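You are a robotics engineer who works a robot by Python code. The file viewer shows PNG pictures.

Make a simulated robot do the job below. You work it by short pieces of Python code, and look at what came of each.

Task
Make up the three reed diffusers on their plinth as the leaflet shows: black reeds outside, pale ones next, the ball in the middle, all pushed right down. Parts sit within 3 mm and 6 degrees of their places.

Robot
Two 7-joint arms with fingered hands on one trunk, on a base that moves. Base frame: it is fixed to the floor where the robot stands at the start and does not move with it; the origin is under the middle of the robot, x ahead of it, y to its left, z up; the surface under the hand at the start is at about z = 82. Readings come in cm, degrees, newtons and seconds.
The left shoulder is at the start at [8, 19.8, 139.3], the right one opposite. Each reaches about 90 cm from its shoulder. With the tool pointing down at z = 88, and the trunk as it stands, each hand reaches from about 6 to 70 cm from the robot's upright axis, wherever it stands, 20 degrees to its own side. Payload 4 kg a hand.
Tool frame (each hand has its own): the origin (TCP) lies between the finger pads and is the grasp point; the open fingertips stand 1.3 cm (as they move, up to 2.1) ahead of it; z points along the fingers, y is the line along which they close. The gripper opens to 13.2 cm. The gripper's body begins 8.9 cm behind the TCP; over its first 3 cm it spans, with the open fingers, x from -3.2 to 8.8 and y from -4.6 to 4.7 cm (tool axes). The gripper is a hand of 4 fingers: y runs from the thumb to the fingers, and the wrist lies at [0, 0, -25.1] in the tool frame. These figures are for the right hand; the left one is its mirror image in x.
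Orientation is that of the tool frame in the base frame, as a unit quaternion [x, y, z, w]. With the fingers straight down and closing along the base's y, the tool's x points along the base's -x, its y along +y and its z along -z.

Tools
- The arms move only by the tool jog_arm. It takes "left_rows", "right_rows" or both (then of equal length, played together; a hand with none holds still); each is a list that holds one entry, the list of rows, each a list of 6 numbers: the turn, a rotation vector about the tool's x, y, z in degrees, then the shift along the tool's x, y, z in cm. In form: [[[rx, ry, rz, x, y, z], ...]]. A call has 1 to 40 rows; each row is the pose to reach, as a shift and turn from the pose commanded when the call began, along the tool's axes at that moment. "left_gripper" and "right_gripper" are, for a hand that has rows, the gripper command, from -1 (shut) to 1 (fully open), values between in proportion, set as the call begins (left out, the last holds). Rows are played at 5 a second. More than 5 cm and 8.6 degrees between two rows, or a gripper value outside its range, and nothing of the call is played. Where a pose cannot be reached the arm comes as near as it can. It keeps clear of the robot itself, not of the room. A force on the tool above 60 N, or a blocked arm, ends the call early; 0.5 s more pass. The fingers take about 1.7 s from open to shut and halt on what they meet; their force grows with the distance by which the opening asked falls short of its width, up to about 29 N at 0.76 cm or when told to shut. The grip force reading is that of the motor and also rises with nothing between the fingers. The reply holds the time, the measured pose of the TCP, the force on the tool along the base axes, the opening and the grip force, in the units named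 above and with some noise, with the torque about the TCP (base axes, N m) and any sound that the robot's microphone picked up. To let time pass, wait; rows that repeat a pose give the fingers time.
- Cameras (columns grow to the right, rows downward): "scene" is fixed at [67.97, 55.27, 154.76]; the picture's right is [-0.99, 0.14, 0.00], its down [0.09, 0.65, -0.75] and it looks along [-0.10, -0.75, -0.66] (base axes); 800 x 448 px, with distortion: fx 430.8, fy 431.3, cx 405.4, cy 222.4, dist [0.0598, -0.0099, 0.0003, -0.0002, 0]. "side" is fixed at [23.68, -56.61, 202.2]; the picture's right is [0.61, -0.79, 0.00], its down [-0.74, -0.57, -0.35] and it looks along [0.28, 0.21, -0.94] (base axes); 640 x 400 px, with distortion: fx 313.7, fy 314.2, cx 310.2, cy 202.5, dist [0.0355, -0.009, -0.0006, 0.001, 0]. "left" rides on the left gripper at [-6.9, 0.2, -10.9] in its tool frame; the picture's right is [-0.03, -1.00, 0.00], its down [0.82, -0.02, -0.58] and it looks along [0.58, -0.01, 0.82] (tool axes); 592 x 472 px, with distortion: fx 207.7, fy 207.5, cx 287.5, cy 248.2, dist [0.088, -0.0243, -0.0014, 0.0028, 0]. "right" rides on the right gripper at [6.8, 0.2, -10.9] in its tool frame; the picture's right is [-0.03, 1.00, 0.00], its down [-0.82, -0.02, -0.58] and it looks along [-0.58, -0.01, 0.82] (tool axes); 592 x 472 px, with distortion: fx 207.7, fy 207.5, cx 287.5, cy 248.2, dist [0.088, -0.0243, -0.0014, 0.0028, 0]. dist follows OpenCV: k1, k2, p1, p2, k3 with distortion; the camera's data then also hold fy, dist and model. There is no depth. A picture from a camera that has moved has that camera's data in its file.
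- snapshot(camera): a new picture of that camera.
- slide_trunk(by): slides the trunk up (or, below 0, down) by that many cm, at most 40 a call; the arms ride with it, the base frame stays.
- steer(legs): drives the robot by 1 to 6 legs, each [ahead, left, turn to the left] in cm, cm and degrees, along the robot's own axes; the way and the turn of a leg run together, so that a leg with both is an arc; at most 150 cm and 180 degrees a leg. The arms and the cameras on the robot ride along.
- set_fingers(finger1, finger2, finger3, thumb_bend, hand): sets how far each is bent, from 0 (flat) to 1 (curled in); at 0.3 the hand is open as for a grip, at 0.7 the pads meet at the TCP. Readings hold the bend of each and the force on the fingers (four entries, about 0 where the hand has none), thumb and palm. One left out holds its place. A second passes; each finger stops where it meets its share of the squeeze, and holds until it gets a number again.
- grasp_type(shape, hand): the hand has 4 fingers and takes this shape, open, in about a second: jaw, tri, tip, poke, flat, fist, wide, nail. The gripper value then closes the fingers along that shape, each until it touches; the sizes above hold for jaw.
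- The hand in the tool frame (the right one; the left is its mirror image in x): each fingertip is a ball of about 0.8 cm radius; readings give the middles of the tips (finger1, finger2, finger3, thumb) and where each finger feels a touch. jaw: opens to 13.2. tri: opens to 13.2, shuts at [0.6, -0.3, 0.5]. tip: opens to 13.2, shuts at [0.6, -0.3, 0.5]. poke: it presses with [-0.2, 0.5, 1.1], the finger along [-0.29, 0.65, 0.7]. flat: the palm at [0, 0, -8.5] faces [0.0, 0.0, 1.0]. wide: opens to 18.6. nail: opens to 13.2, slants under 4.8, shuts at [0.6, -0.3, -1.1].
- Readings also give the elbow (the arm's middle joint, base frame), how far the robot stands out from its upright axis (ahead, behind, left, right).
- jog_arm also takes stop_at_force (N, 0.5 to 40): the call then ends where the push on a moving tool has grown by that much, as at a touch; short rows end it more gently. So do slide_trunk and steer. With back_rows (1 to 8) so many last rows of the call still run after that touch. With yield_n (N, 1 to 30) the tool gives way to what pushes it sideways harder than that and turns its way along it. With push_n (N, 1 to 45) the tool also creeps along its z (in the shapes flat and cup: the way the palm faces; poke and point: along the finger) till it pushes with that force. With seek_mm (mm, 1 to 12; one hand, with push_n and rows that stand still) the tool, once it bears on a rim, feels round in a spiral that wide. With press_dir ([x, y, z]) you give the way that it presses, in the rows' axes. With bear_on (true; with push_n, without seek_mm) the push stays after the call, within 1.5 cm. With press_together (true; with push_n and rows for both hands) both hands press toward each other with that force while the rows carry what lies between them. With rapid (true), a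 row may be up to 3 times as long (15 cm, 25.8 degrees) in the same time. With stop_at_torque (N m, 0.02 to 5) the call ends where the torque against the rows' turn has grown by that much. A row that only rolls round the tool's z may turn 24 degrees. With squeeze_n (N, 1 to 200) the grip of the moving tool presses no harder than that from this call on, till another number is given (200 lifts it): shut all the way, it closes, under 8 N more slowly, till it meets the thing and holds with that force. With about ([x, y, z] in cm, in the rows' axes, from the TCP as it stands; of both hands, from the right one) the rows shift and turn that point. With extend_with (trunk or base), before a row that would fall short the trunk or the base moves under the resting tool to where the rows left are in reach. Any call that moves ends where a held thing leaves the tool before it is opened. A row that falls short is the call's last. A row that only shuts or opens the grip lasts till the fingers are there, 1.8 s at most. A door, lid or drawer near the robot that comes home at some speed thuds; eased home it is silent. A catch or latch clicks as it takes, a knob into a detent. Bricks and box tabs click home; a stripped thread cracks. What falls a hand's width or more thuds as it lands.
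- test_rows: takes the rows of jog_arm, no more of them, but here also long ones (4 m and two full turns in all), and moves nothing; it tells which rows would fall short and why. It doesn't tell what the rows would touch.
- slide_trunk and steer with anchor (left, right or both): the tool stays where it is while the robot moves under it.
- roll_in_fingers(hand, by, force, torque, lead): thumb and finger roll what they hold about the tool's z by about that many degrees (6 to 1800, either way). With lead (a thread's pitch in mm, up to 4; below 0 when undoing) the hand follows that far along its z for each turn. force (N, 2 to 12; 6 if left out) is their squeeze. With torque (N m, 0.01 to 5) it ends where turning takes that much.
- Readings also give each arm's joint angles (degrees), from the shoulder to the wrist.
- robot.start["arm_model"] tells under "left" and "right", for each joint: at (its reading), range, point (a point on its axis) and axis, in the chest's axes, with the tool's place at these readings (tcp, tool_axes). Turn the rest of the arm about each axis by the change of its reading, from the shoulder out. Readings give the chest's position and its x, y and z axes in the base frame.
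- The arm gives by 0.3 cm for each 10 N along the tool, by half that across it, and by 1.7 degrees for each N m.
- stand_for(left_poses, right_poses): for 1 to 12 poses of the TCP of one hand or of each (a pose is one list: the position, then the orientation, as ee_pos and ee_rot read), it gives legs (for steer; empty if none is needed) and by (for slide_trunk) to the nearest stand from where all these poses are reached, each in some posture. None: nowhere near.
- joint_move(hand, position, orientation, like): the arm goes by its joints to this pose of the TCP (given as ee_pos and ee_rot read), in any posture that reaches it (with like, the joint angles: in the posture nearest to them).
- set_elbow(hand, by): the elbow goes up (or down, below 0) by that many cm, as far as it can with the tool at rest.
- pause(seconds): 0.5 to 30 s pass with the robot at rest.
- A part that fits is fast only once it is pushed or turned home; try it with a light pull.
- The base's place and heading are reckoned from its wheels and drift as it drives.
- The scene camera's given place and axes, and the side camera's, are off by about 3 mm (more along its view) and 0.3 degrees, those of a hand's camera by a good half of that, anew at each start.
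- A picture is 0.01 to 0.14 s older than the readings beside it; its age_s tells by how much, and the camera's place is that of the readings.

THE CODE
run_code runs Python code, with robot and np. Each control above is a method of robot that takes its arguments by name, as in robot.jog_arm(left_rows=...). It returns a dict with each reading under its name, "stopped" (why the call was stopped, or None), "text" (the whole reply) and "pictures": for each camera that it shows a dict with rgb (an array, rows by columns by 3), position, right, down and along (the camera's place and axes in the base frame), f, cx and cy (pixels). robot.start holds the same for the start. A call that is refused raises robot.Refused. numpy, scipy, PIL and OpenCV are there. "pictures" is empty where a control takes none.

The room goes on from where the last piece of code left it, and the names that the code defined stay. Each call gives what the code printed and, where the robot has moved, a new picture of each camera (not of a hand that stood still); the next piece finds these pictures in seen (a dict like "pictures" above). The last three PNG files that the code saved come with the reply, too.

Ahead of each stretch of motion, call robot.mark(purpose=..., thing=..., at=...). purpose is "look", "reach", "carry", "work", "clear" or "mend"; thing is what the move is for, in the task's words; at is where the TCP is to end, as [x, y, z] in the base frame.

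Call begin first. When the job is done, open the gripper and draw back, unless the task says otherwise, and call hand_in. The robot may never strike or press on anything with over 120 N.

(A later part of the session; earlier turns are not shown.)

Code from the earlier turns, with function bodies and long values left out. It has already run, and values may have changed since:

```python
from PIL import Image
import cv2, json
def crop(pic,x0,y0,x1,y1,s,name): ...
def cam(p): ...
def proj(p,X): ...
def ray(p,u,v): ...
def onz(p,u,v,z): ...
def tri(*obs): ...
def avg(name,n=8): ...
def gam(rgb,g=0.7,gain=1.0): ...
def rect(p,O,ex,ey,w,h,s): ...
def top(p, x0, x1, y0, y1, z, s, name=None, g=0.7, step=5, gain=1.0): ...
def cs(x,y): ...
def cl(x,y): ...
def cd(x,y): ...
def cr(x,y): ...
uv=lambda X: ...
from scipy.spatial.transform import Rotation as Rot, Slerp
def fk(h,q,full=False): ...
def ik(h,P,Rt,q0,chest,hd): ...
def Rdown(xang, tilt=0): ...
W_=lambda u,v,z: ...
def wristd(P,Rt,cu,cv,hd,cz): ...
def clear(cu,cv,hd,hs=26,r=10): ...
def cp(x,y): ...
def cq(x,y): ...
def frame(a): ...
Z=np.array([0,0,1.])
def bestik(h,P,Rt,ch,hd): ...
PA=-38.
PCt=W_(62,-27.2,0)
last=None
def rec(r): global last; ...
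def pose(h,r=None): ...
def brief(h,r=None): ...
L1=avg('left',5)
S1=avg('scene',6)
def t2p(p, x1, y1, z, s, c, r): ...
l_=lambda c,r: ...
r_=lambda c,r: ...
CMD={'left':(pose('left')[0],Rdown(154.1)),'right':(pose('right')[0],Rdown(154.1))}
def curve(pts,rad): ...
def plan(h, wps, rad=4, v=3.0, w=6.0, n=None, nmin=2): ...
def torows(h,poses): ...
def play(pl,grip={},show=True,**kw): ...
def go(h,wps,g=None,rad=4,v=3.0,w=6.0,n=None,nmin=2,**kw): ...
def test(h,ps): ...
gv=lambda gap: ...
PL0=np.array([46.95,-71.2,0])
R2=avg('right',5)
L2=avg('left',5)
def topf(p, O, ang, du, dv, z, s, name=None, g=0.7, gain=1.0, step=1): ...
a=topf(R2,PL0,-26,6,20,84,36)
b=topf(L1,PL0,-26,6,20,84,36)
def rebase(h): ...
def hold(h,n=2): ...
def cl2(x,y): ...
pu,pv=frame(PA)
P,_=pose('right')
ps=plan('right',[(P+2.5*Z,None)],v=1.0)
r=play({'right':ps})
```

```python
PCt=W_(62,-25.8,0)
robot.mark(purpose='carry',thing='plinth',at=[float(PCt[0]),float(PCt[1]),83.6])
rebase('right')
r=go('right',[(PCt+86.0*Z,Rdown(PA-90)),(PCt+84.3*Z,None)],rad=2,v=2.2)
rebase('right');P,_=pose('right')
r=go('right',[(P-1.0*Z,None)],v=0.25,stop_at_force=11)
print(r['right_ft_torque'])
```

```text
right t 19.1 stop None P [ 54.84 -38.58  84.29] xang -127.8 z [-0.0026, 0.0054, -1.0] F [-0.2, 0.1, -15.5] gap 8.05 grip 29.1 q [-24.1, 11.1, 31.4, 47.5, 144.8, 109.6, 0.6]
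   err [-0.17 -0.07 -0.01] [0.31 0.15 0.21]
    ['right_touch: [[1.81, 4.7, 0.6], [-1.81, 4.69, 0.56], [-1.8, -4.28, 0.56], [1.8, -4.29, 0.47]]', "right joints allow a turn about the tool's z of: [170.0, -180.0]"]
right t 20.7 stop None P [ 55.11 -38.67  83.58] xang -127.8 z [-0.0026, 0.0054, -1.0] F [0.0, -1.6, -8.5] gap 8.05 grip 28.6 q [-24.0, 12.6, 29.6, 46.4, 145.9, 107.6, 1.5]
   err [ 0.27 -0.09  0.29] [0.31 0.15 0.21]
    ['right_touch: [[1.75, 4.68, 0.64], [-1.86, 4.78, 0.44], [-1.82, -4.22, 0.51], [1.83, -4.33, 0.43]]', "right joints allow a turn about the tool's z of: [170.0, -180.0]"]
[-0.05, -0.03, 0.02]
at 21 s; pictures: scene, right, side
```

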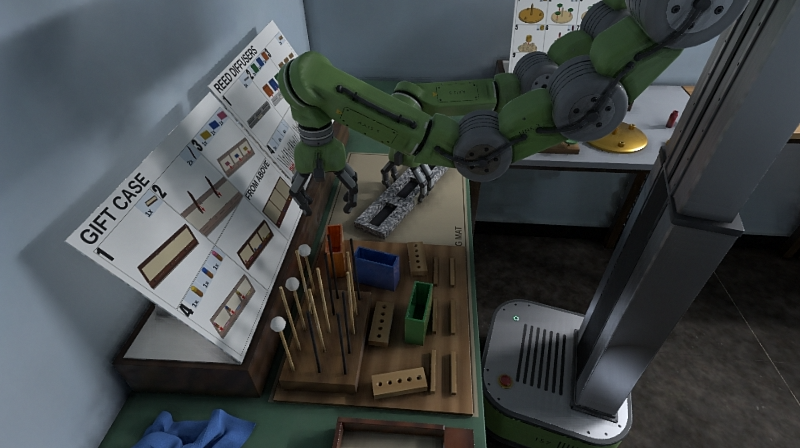

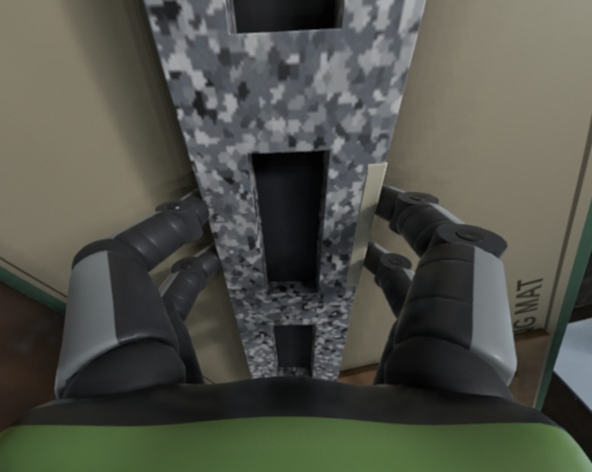

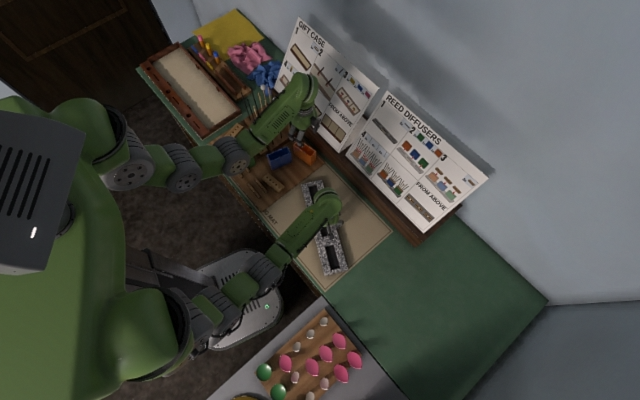

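```python
robot.mark(purpose='clear',thing='plinth',at=[20,-66,104])
P,_=pose('right');CMD['right']=(P,CMD['right'][1])
play({'right':[(P-0.15*Z,CMD['right'][1])]*3},{'right':1})
R3=avg('right',3)
rebase('right');P,_=pose('right')
ps=plan('right',[(P+9*Z,None),([36,-54,104],Rdown(-135,0)),([20,-66,104],Rdown(-146,0))],rad=8,v=3.2)
test('right',ps)
r=play({'right':ps})
```

```text
right t 22.4 stop None P [ 55.11 -38.59  83.19] xang -127.8 z [-0.0026, 0.0054, -1.0] F [0.2, -0.2, 2.1] gap 13.18 grip 0.1 q [-23.9, 13.2, 28.8, 45.9, 146.4, 106.5, 2.0]
   err [ 0.    0.08 -0.24] [0.31 0.15 0.21]
    ['left_mean force: [0.14, 0.02, 0.24]', 'right_mean force: [-0.04, -0.25, 1.66]', 'right_touch: [[1.81, 7.53, 1.18], [-1.77, 7.39, 1.26], [-1.74, -7.53, 1.18], [1.9, -7.57, 1.21]]', "right joints allow a turn about the tool's z of: [170.0, -180.0]"]
right hand would fall short: row 14, 15, 16, 17, 18, 19, 20, 21, 22 (row 14: the arm would meet the robot's body; short by 0.8 cm and 0.0 degrees; no clear posture reaches the last pose from here; it does with the base 7.1 cm ahead and 7.1 to the left; it does with the tool turned by [-12.0, -8.0, 0.0] degrees about the base axes; with extend_with the robot looks for a place from which the rows are in reach)
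right fingertips at the last pose, as now bent (base frame): [[14.1, -60.9, 103.5], [17.2, -58.9, 103.5], [25.5, -71.3, 103.4], [22.6, -73.4, 103.5]]
right t 26.4 stop None P [ 34.66 -54.83 102.96] xang -135.4 z [0.0015, -0.0037, -1.0] F [0.0, -0.9, 0.3] gap 13.14 grip 0.1 q [6.8, -42.1, 90.2, 66.5, 116.4, 152.2, -50.8]
   err [14.66 11.17 -1.04] [-0.22 -0.07 10.56]
    ["right hand out of reach, approached as far as the arm can: row 14 (row 14: the arm would meet the robot's body; short by 0.8 cm and 0.0 degrees)", "right joints allow a turn about the tool's z of: [230.0, -120.0]"]
at 26 s; pictures: scene, right, side
```

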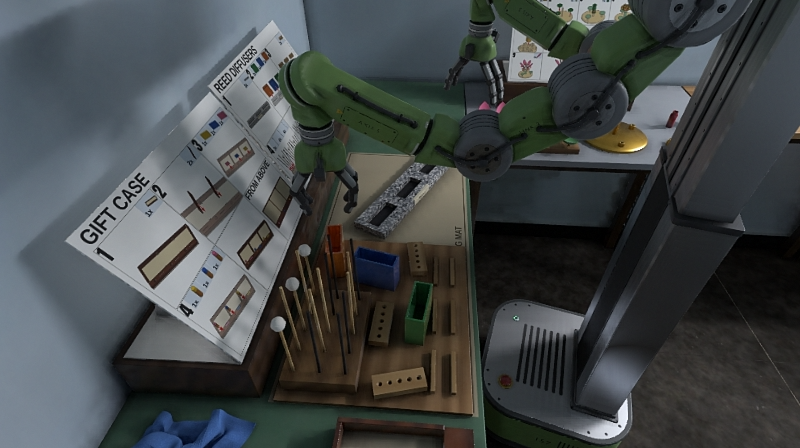

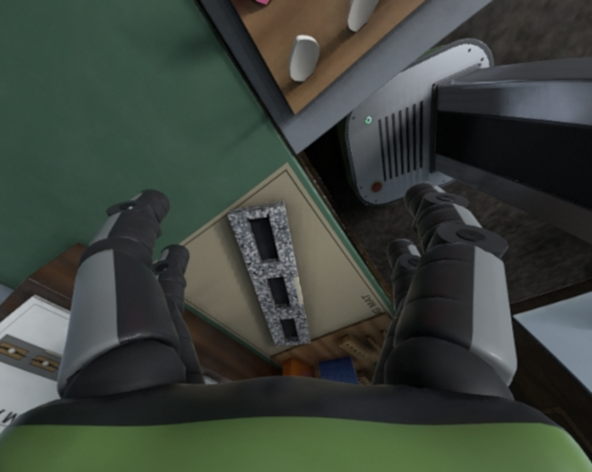

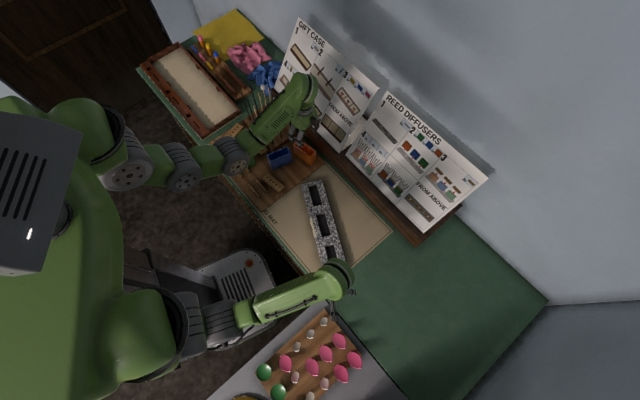

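```python
R4=avg('right',4);L3=avg('left',5)
a=topf(R3,PCt,PA,6,20,84,36);b=topf(R4,PCt,PA,6,20,84,36)
Image.fromarray(np.vstack([a,b])).save('a.png')
def ok(h,ps):
    t=robot.test_rows(**{h+'_rows':torows(h,ps)})['text']
    if not t.startswith('every row'): print('TEST',t)
    return t.startswith('every row')
pr=plan('right',[([31,-68,106],None),([24,-77,106],Rdown(-135))],rad=8);print(ok('right',pr),len(pr))
crop(gam(L1['rgb'],0.6),60,130,200,220,8,'b.png')
a=topf(L3,[74.3,-13.5],0,4,7,90.6,60);b=topf(L1,[74.3,-13.5],0,4,7,90.6,60)
Image.fromarray(np.vstack([a,b])).save('c.png')
```

```text
True 8
at 26 s; pictures: scene, side, a.png, b.png, c.png
```

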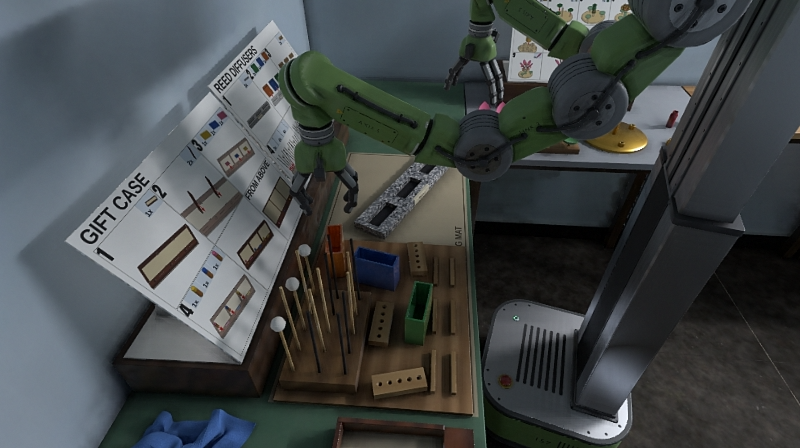

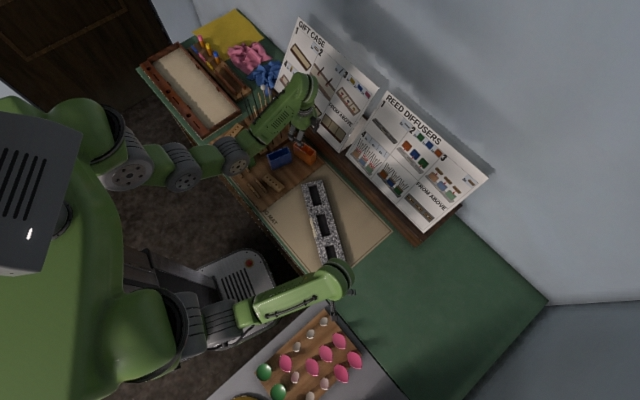

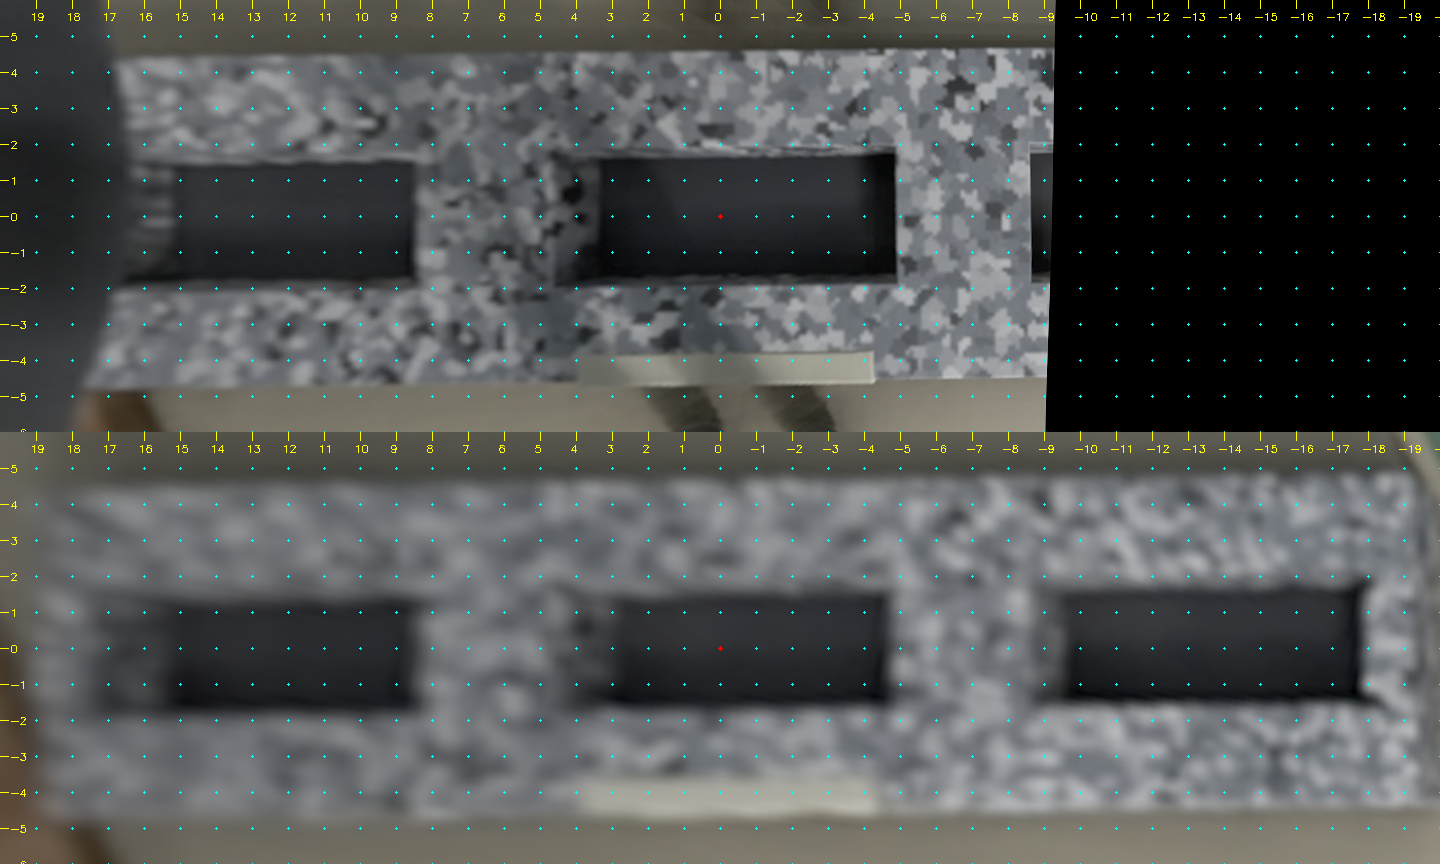

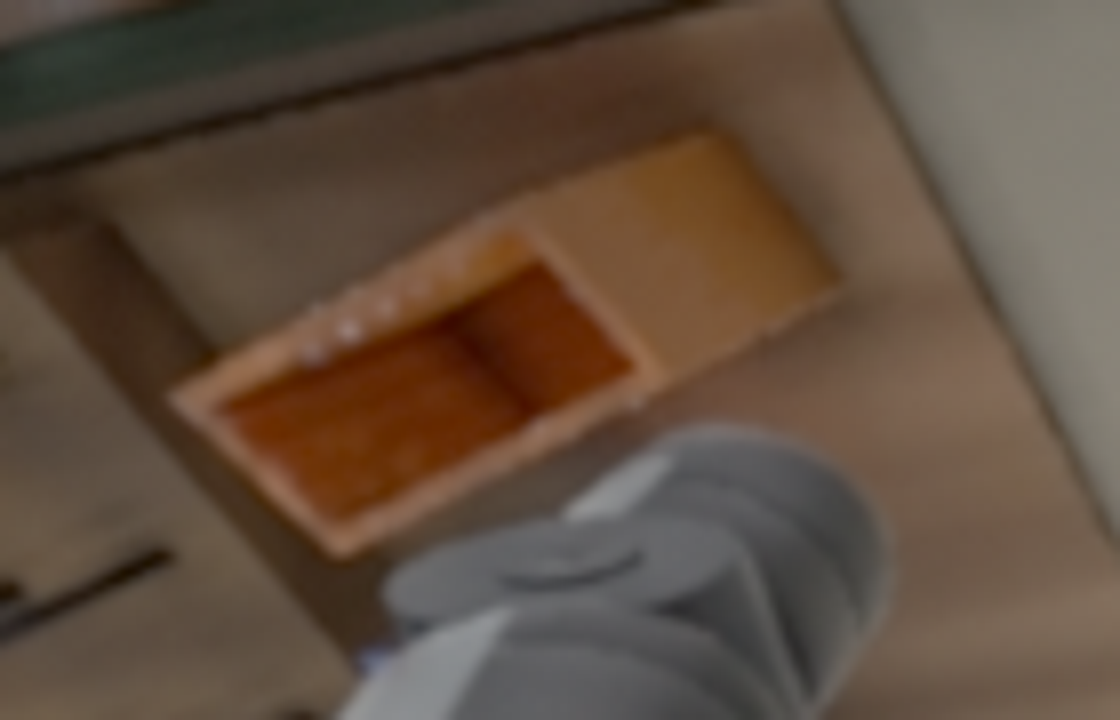

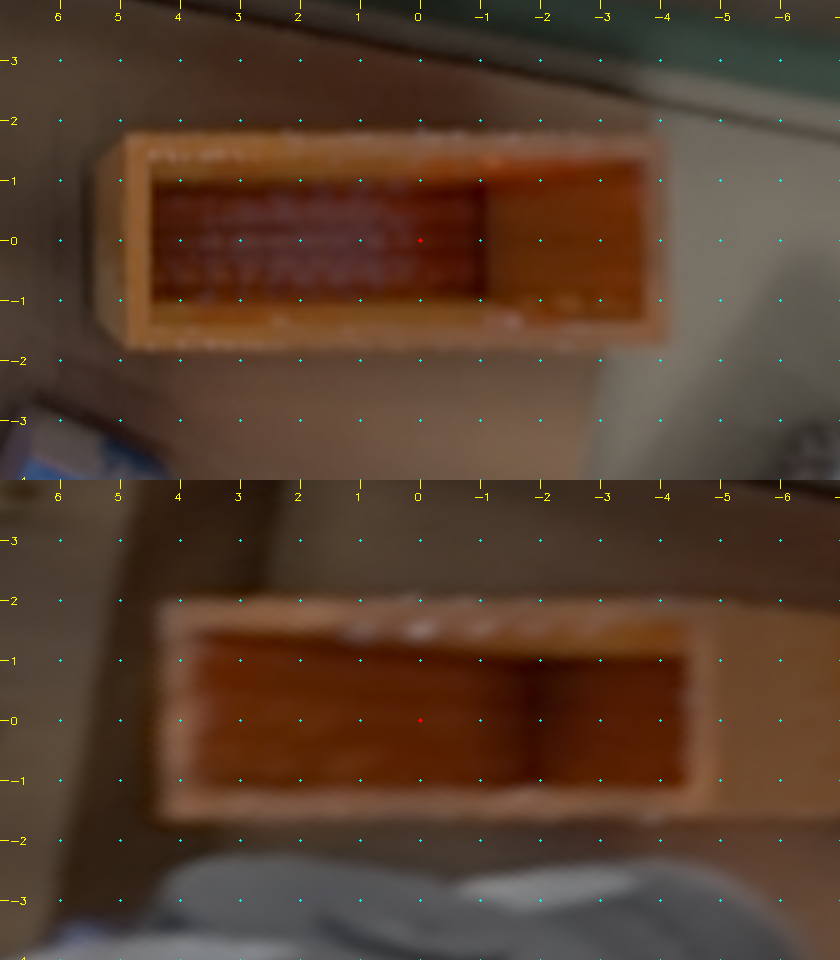

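```python
rebase('left')
robot.mark(purpose='reach',thing='orange bottle',at=[74.3,-13.25,88.4])
pr=plan('right',[([31,-68,106],None),([24,-77,106],Rdown(-135))],rad=8,n=11)
pl_=plan('left',[([74.3,-13.25,94],None),([74.3,-13.25,88.4],None)],n=11)
r=play({'left':pl_,'right':pr},{'left':gv(5.2)})
L4=avg('left',3)
topf(L4,[74.3,-13.25],0,4,7,90.1,80,'a.png')
```

```text
left t 29.1 stop None P [ 74.26 -13.02  88.41] xang -90.2 z [-0.0014, 0.0014, -1.0] F [1.2, -0.6, -0.4] gap 5.16 grip 0.0 q [13.0, 31.8, -0.5, 66.6, 138.4, 121.1, -28.9]
   err [-0.04  0.23  0.01] [ 0.08  0.08 -0.16]
right t 29.1 stop None P [ 40.51 -64.88 105.28] xang -124.7 z [-0.0027, 0.0008, -1.0] F [0.7, 0.1, -0.4] gap 13.14 grip 0.0 q [13.7, -11.1, 84.3, 39.9, 119.1, 148.8, -65.7]
   err [16.51 12.12 -0.72] [ 0.06  0.15 10.28]
    ['left_touch: [[-2.45, 5.47, -1.81], -, -, [-1.88, -2.78, 0.61]]', "left joints allow a turn about the tool's z of: [140.0, -200.0]", "right joints allow a turn about the tool's z of: [250.0, -110.0]"]
at 29 s; pictures: scene, right, left, side, a.png
```

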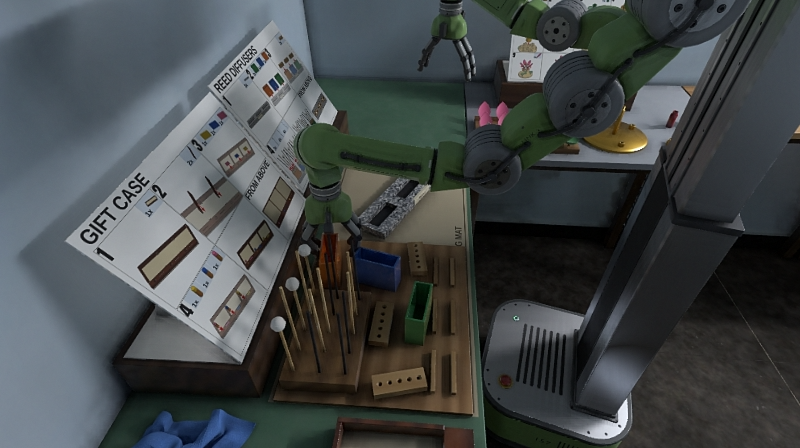

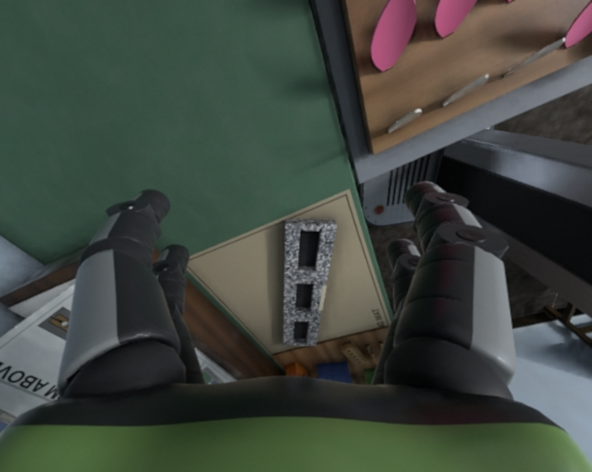

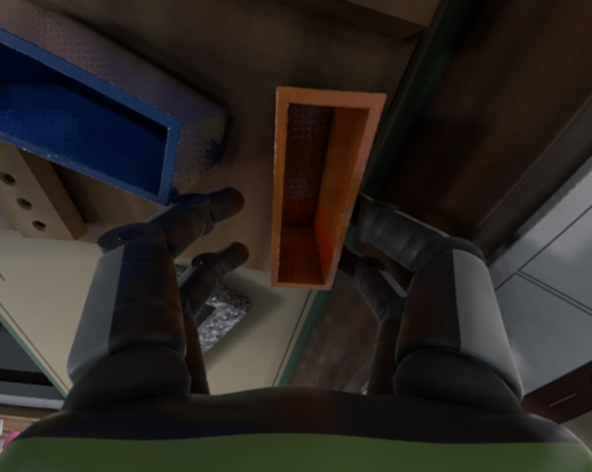

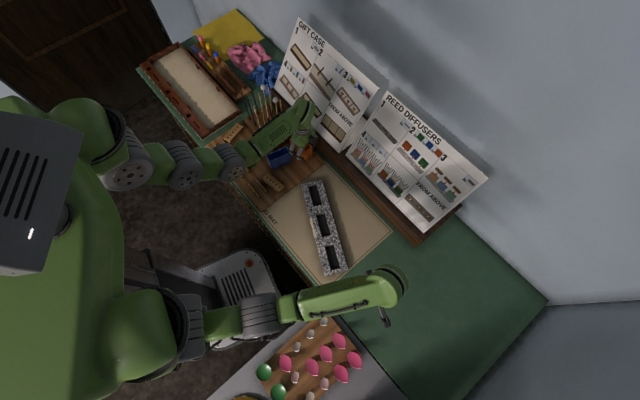

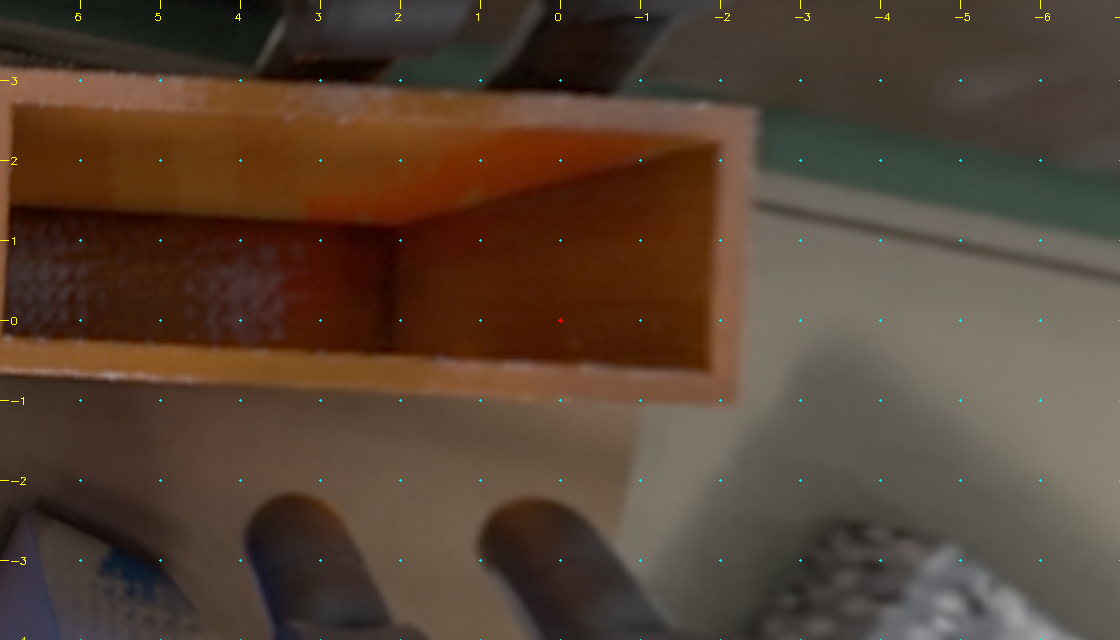

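```python
print(last['text'])
S2=avg('scene',5)
a=topf(L3,[70,-10],0,11,11,90.1,30);b=topf(L4,[70,-10],0,11,11,90.1,30)
Image.fromarray(np.hstack([a,b])).save('a.png')
A=gam(S1['rgb'],0.6)[205:305,300:440];B=gam(S2['rgb'],0.6)[205:305,300:440]
crop(np.vstack([A,B]),0,0,140,200,6,'b.png')
print([ (np.round(p,2).tolist()) for p,R in pl_])
print(np.round(torows('left',pl_)[0],2))
```

```text
time: 29.1
left_ee_pos: [74.26, -13.02, 88.41]
left_ee_rot: [-0.706, 0.708, 0.001, 0.0]
left_wrist_force: [1.2, -0.6, -0.4]
left_ft_torque: [0.04, 0.0, -0.03]
left_finger_gap: 5.16
left_gripper_force: 0.0
left_shape: jaw
left_bend: [0.55, 0.54, 0.54, 0.54]
left_finger forces: [0.9, 0.0, 0.1, 0.1, 1.0, 0.0]
left_fingertips: [[-1.79, 3.34, 0.5], [1.75, 3.44, 0.49], [1.8, -3.36, 0.53], [-1.72, -3.57, 0.6]]
left_touch: [[-2.45, 5.47, -1.81], -, -, [-1.88, -2.78, 0.61]]
left_joint angles: [13.0, 31.8, -0.5, 66.6, 138.4, 121.1, -28.9]
left_elbow: [44.14, -6.03, 112.89]
right_ee_pos: [40.51, -64.88, 105.28]
right_ee_rot: [-0.464, 0.886, 0.001, -0.001]
right_wrist_force: [0.7, 0.1, -0.4]
right_ft_torque: [0.0, -0.01, 0.01]
right_finger_gap: 13.14
right_gripper_force: 0.0
right_shape: jaw
right_bend: [0.3, 0.3, 0.3, 0.3]
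right_finger forces: [0.0, 0.1, 0.0, 0.1, 0.1, 0.0]
right_fingertips: [[1.8, 7.39, 0.42], [-1.77, 7.39, 0.49], [-1.87, -7.46, 0.47], [1.82, -7.43, 0.46]]
right_joint angles: [13.7, -11.1, 84.3, 39.9, 119.1, 148.8, -65.7]
right_elbow: [17.44, -46.19, 121.74]
left joints allow a turn about the tool's z of: [140.0, -200.0]
right joints allow a turn about the tool's z of: [250.0, -110.0]
trunk travel left (down, up): [-80.6, 3.4]
robot x, y, heading: [8.02, -15.73, -25.9]
stands out: [65.6, 27.5, 40.2, 39.5]
chest position: [8.53, -15.97, 139.75]
chest axes: [[0.8998, -0.4363, -0.0027], [0.4363, 0.8998, -0.0001], [0.0025, -0.0011, 1.0]]
[[74.48, -13.72, 99.87], [74.45, -13.64, 98.96], [74.41, -13.54, 97.63], [74.38, -13.45, 96.3], [74.35, -13.37, 94.96], [74.33, -13.32, 93.62], [74.31, -13.28, 92.28], [74.3, -13.25, 90.95], [74.3, -13.25, 89.62], [74.3, -13.25, 88.7], [74.3, -13.25, 88.4]]
[[  0.     0.     0.     0.47  -0.18 -11.47]
 [  0.     0.     0.     0.39  -0.15 -10.56]
 [  0.     0.     0.     0.29  -0.11  -9.23]
 [  0.     0.     0.     0.2   -0.08  -7.9 ]
 [  0.     0.     0.     0.12  -0.05  -6.56]
 [  0.     0.     0.     0.07  -0.03  -5.22]
 [  0.     0.     0.     0.03  -0.01  -3.88]
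 [  0.     0.     0.     0.    -0.    -2.55]
 [  0.     0.     0.     0.     0.    -1.22]
 [  0.     0.     0.     0.     0.    -0.3 ]
 [  0.     0.     0.     0.     0.     0.  ]]
at 29 s; pictures: a.png, b.png
```

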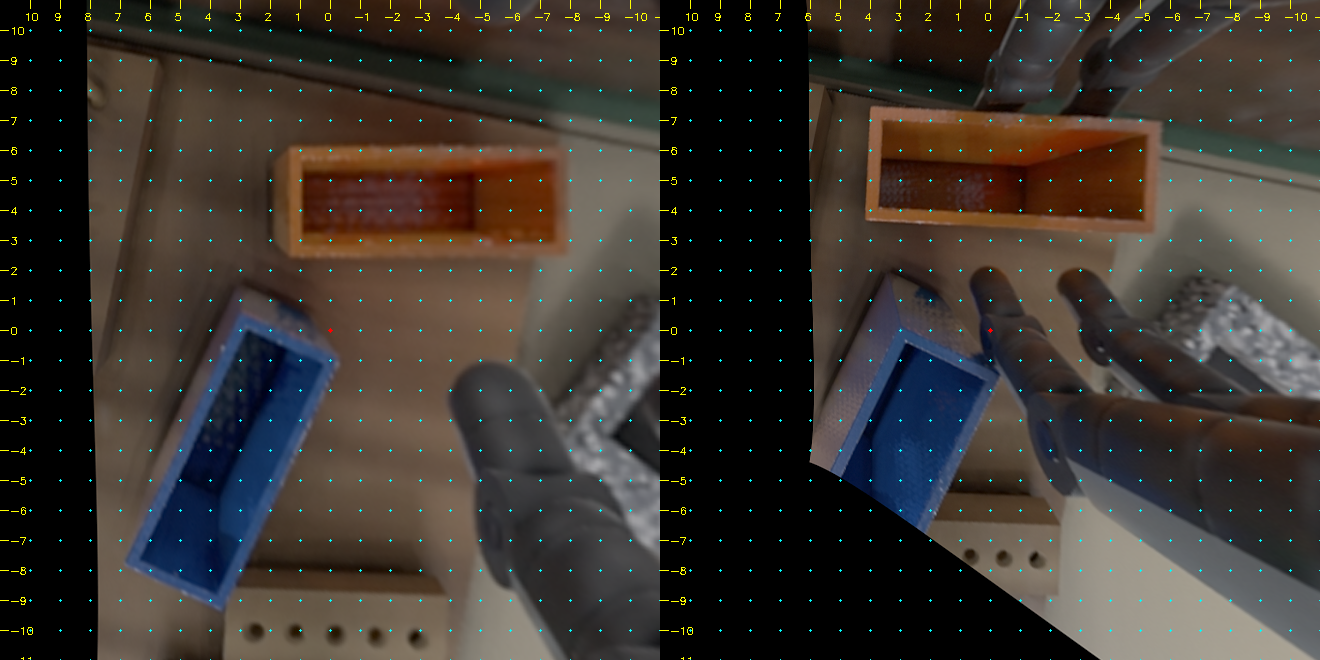

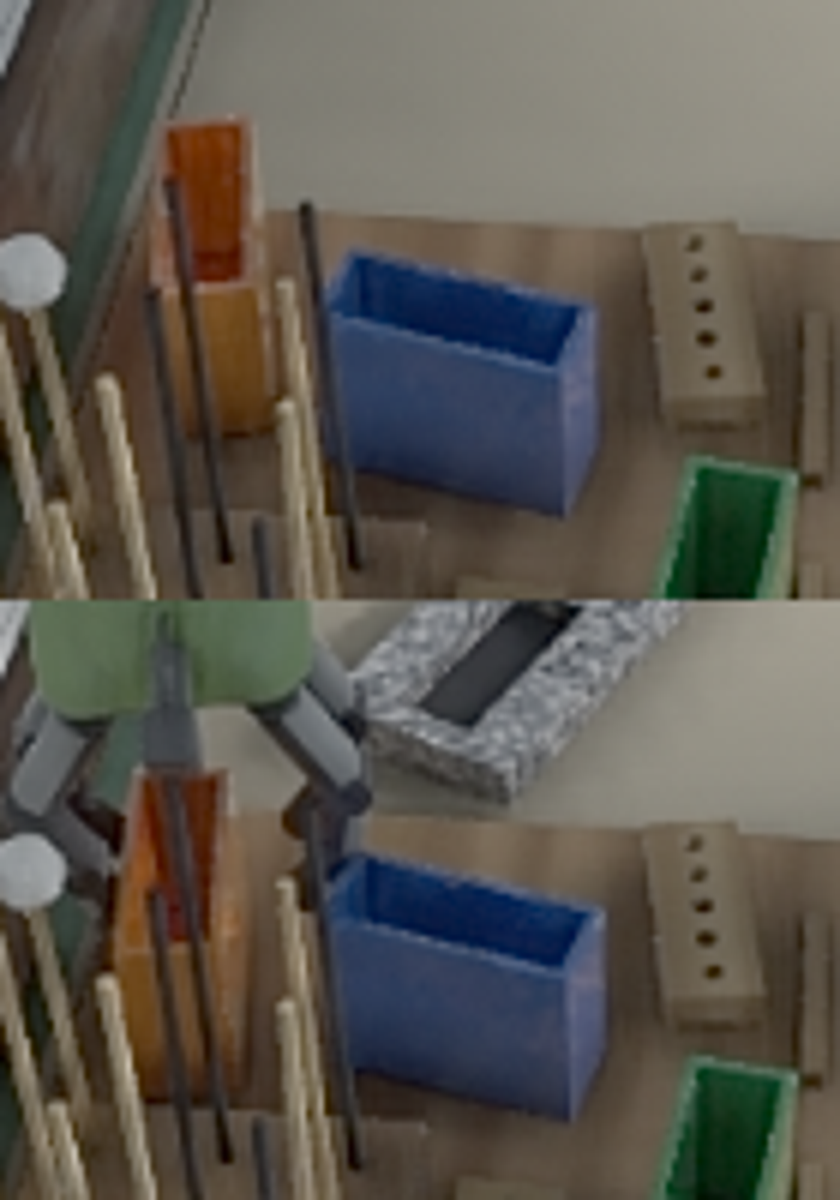

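```python
def play(pl,grip={},show=True,**kw):
    a=dict(kw)
    for h,ps in pl.items():
        a[h+'_rows']=torows(h,ps)
        if h in grip: a[h+'_gripper']=float(grip[h])
    r=rec(robot.jog_arm(**a))
    short='out of reach' in r['text']
    for h,ps in pl.items():
        P,R=pose(h);ang=np.degrees(Rot.from_matrix(R.T@ps[-1][1]).magnitude())
        if r['stopped'] or short or 'push_n' in kw or 'yield_n' in kw: CMD[h]=(P,ps[-1][1] if ang<0.8 else R)
        else: CMD[h]=ps[-1]
        if show:
            brief(h);print('   err',P-ps[-1][0],np.degrees(Rot.from_matrix(R@ps[-1][1].T).as_rotvec()))
    extra=[l for l in r['text'].split('\n') if l.split(':')[0] not in robot.start and 'allow a turn' not in l and not (l.startswith('right_mean') and 'right' not in pl)]
    if extra and (show or short or r['stopped']): print('   ',extra)
    return r
CMD['right']=(pose('right')[0],Rdown(-124.5))
rebase('left')
robot.mark(purpose='mend',thing='orange bottle',at=[75.25,-11.7,89.0])
go('left',[([75.05,-12.8,88.9],Rdown(-91.3)),([75.25,-11.7,89.0],Rdown(-92.7))],v=0.8)
L5=avg('left',3)
topf(L5,[75.3,-10.7],-2.9,4,7,90.1,80,'a.png')
```

```text
left t 30.1 stop None P [ 75.2  -11.74  88.97] xang -92.6 z [-0.0084, 0.003, -1.0] F [0.1, -0.6, -0.5] gap 5.1 grip 0.0 q [14.6, 33.1, -0.2, 65.1, 138.2, 121.7, -33.3]
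   err [-0.05 -0.04 -0.03] [0.17 0.48 0.11]
at 30 s; pictures: scene, left, side, a.png
```

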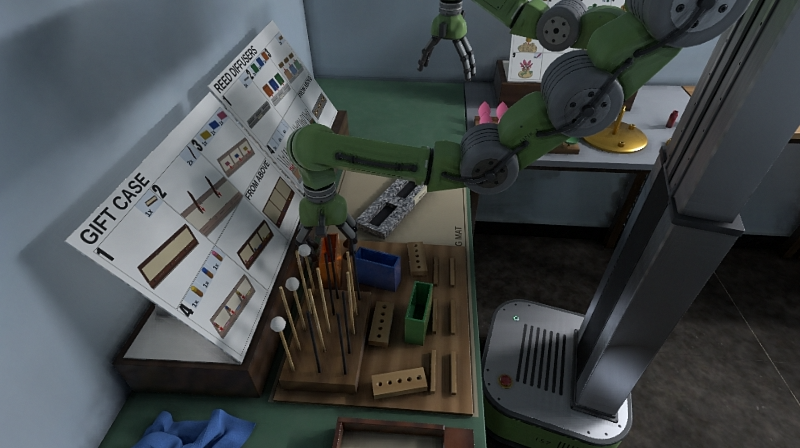

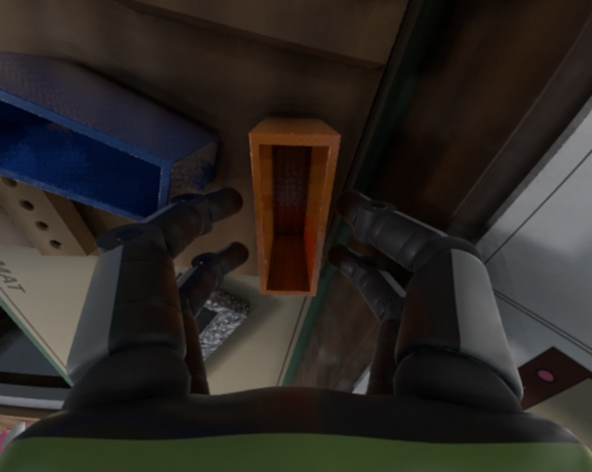

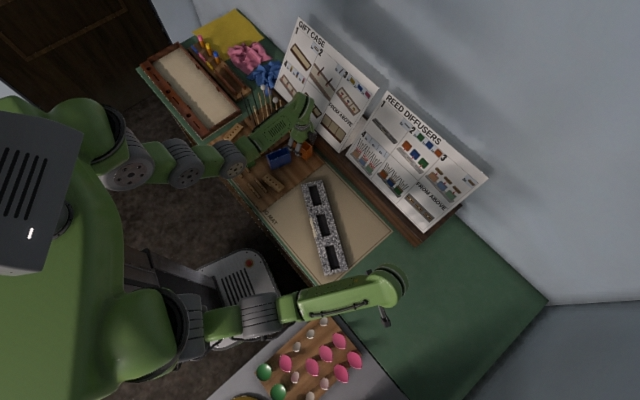

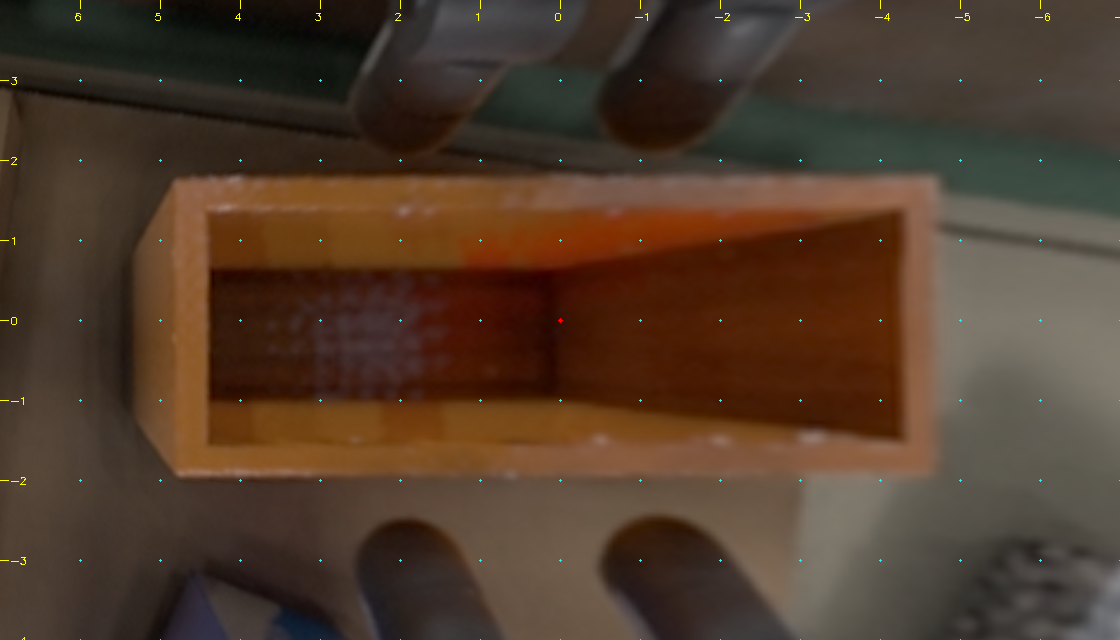

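```python
robot.mark(purpose='reach',thing='orange bottle',at=[75.25,-11.7,89.0])
r=play({'left':hold('left',1)},{'left':-1},squeeze_n=16)
print(r['left_fingertips'],r['left_finger forces'])
L6=avg('left',3)
PLC=PCt+0.0*pu-0.15*pv;PLA=PA-0.35;pu,pv=frame(PLA)
tgt=PLC+(13.05-0.95)*pv
robot.mark(purpose='carry',thing='orange bottle',at=[float(tgt[0]),float(tgt[1]),85.3])
rebase('left');P,_=pose('left')
ps=plan('left',[(P+[0,-0.5,4.5],None),(tgt+95*Z,Rdown(PLA-90)),(tgt+91.6*Z,None)],rad=3,v=2.2)
if ok('left',ps): r=play({'left':ps})
L7=avg('left',5)
```

```text
left t 31.4 stop None P [ 75.24 -11.69  88.96] xang -92.6 z [-0.0057, 0.0001, -1.0] F [0.5, 0.4, 0.2] gap 3.14 grip 16.1 q [14.7, 33.1, -0.2, 65.1, 138.1, 121.6, -33.3]
   err [-0.01  0.01 -0.04] [0.01 0.32 0.11]
    ['left_mean force: [0.29, -0.14, 0.16]', 'left_touch: [[-1.87, 1.9, 0.45], [1.76, 1.77, 0.42], [1.76, -1.76, 0.49], [-1.8, -1.86, 0.44]]']
[[-1.84, 2.37, 0.5], [1.85, 2.22, 0.38], [1.79, -2.26, 0.44], [-1.82, -2.28, 0.48]] [12.5, 12.7, 11.6, 0.0, 13.4, 0.0]
left t 35.2 stop None P [ 62.35 -29.    91.57] xang -128.3 z [-0.0027, 0.0009, -1.0] F [0.2, 0.2, -2.2] gap 3.11 grip 15.8 q [-9.8, 18.9, 10.5, 78.3, 127.8, 137.7, -54.8]
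   err [-0.08  0.14 -0.03] [0.05 0.15 0.05]
    ['left_touch: [[-1.95, 1.96, 0.53], [1.84, 1.78, 0.51], [1.82, -1.8, 0.55], [-1.77, -1.75, 0.49]]']
at 35 s; pictures: scene, left, side
```

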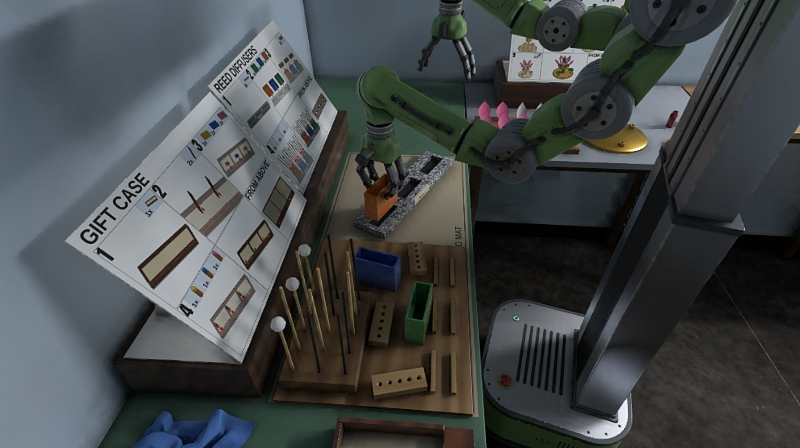

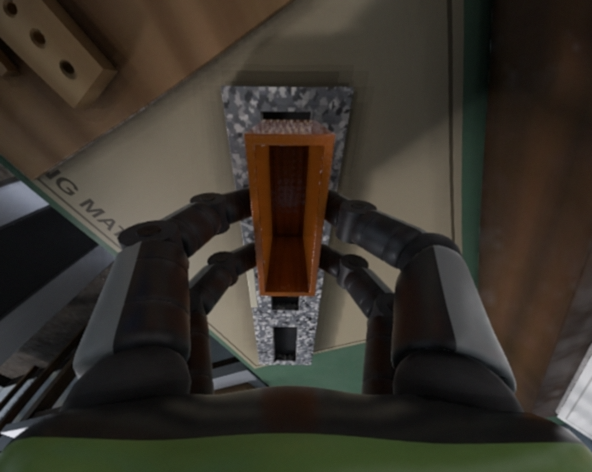

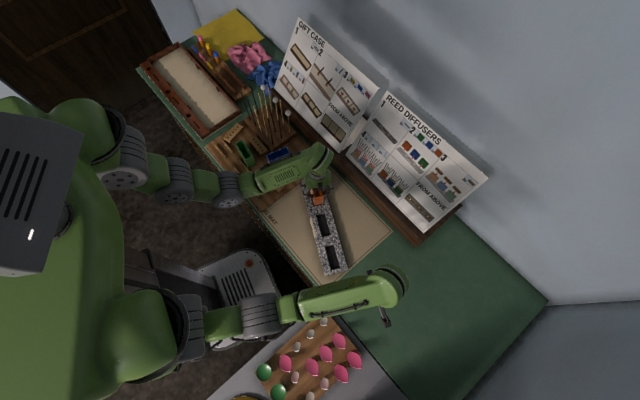

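```python
O=PLC+13.05*pv
ims=[topf(L7,O,PLA,5,8,z,70,g=0.6) for z in (84.0,85.2,93.2)]
Image.fromarray(np.vstack([ims[0],ims[2]])).save('a.png')
Image.fromarray(ims[1]).save('b.png')
topf(L7,PLC,PLA,6,21,84,34,'c.png')
```

```text
at 35 s; pictures: a.png, b.png, c.png
```

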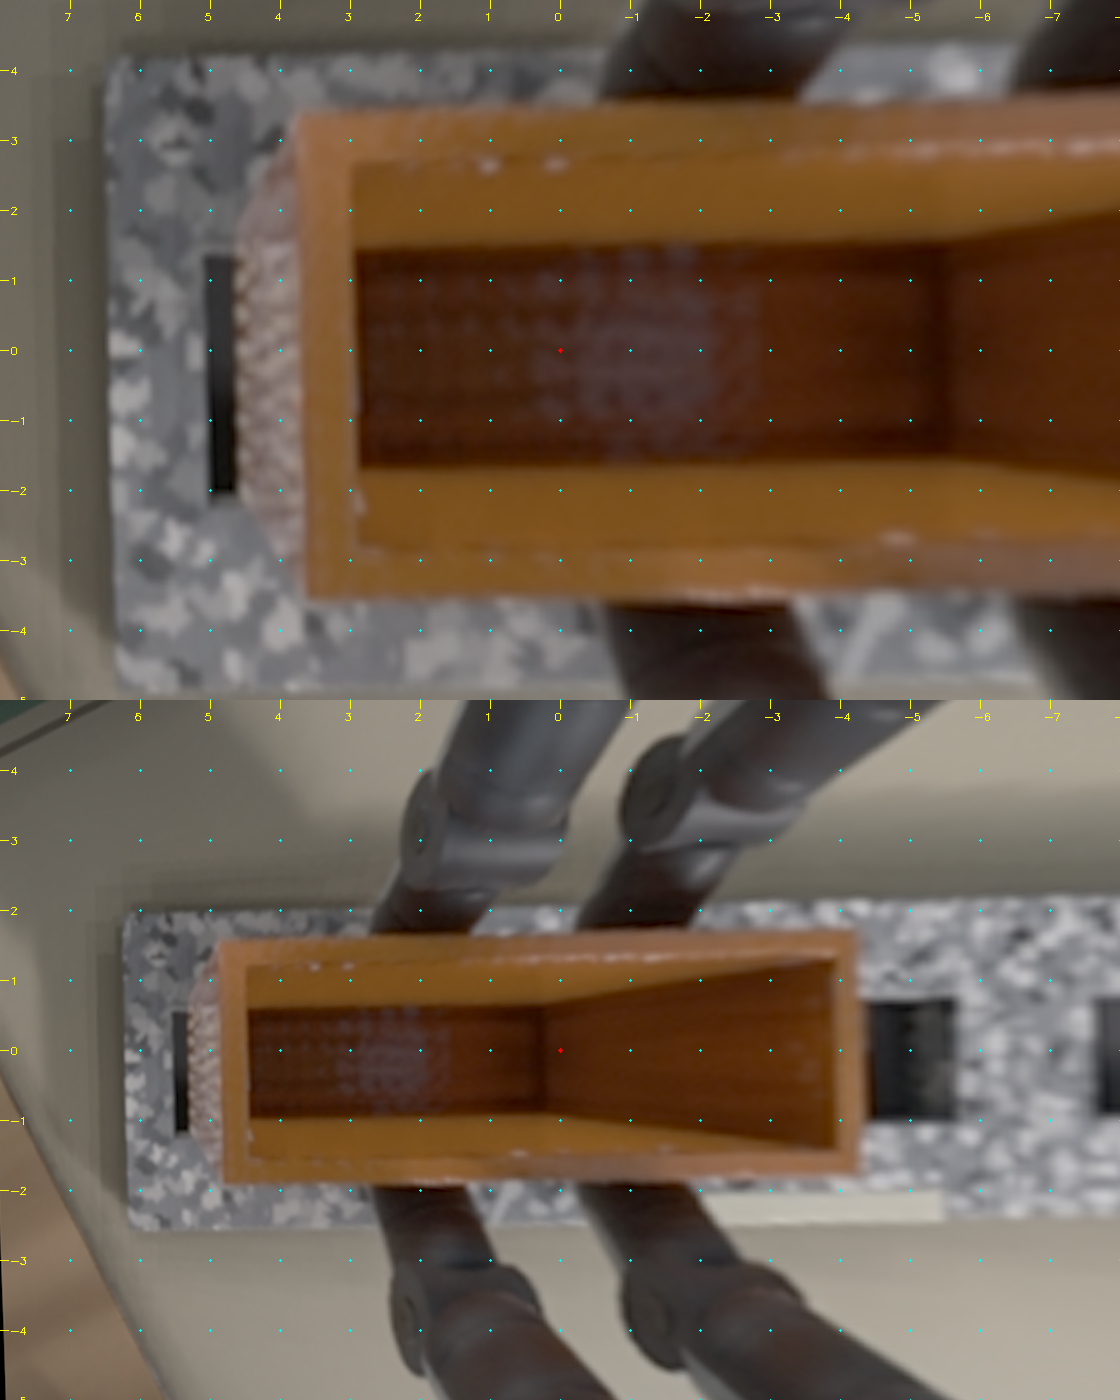

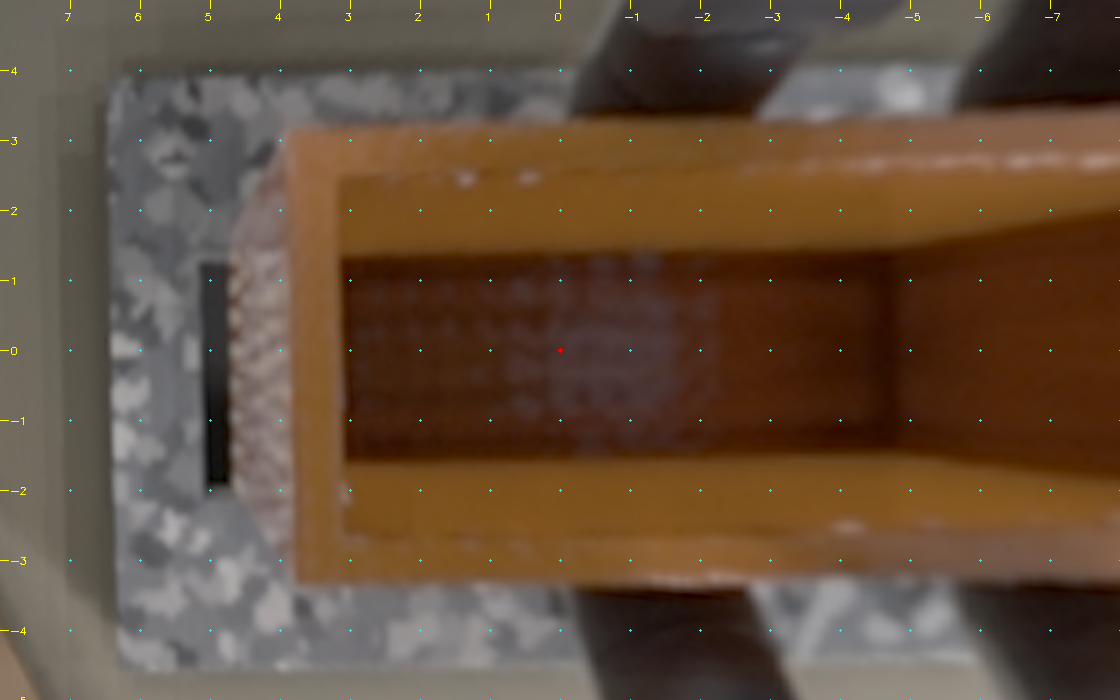

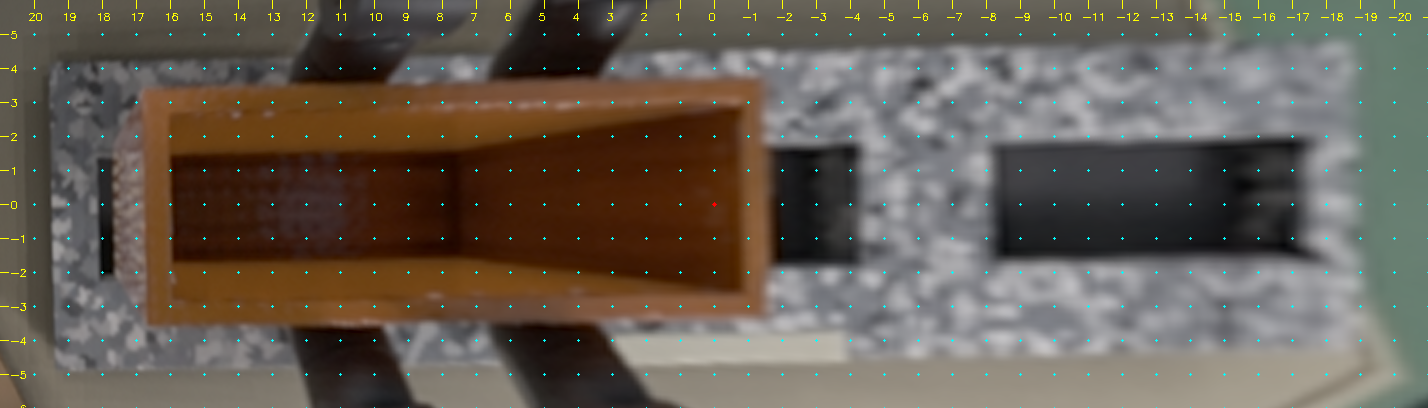

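```python
def campose(p,h='left'):
    # finer TCP pose from a picture's camera data is not needed; use readings
    return None
P7,_=pose('left');T=P7-0.19*pu+0.19*pv
robot.mark(purpose='carry',thing='orange bottle',at=[float(T[0]),float(T[1]),89.2])
rebase('left')
r=go('left',[([T[0],T[1],90.75],None)],v=0.5)
print('off',(pose('left')[0]-T)@pu,(pose('left')[0]-T)@pv)
rebase('left')
r=go('left',[([T[0],T[1],88.8],None)],v=0.3,stop_at_force=5)
print('off',(pose('left')[0]-T)@pu,(pose('left')[0]-T)@pv)
```

```text
left t 36.2 stop None P [ 62.25 -28.82  90.78] xang -128.3 z [-0.0045, 0.0001, -1.0] F [-0.4, 0.6, -1.5] gap 3.11 grip 16.1 q [-9.5, 18.8, 9.7, 78.2, 129.1, 135.8, -53.7]
   err [-0.07 -0.09  0.03] [0.   0.26 0.05]
    ['left_touch: [[-1.84, 1.9, 0.45], [1.78, 1.77, 0.51], [1.72, -1.81, 0.47], [-1.74, -1.83, 0.43]]']
off -0.00010697686692865176 -0.11088402597124633
left t 38.0 stop stopped in row 7 (left hand): the force on the tool changed by as much as was asked; the commanded pose now lies on the row's line, as far along as the tool got P [ 62.45 -28.91  90.04] xang -128.3 z [-0.0018, -0.0009, -1.0] F [1.3, 1.5, 0.8] gap 3.1 grip 16.0 q [-9.7, 19.0, 8.7, 77.6, 130.9, 133.4, -51.9]
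   err [ 0.13 -0.18  1.24] [-0.05  0.1   0.05]
    ['left_touch: [[-1.83, 1.94, 0.49], [1.82, 1.77, 0.48], [1.91, -1.71, 0.48], [-1.78, -1.7, 0.51]]', "stopped in row 7 (left hand): the force on the tool changed by as much as was asked; the commanded pose now lies on the row's line, as far along as the tool got"]
off 0.21258179344814643 -0.057372466641860825
at 38 s; pictures: scene, left, side
```

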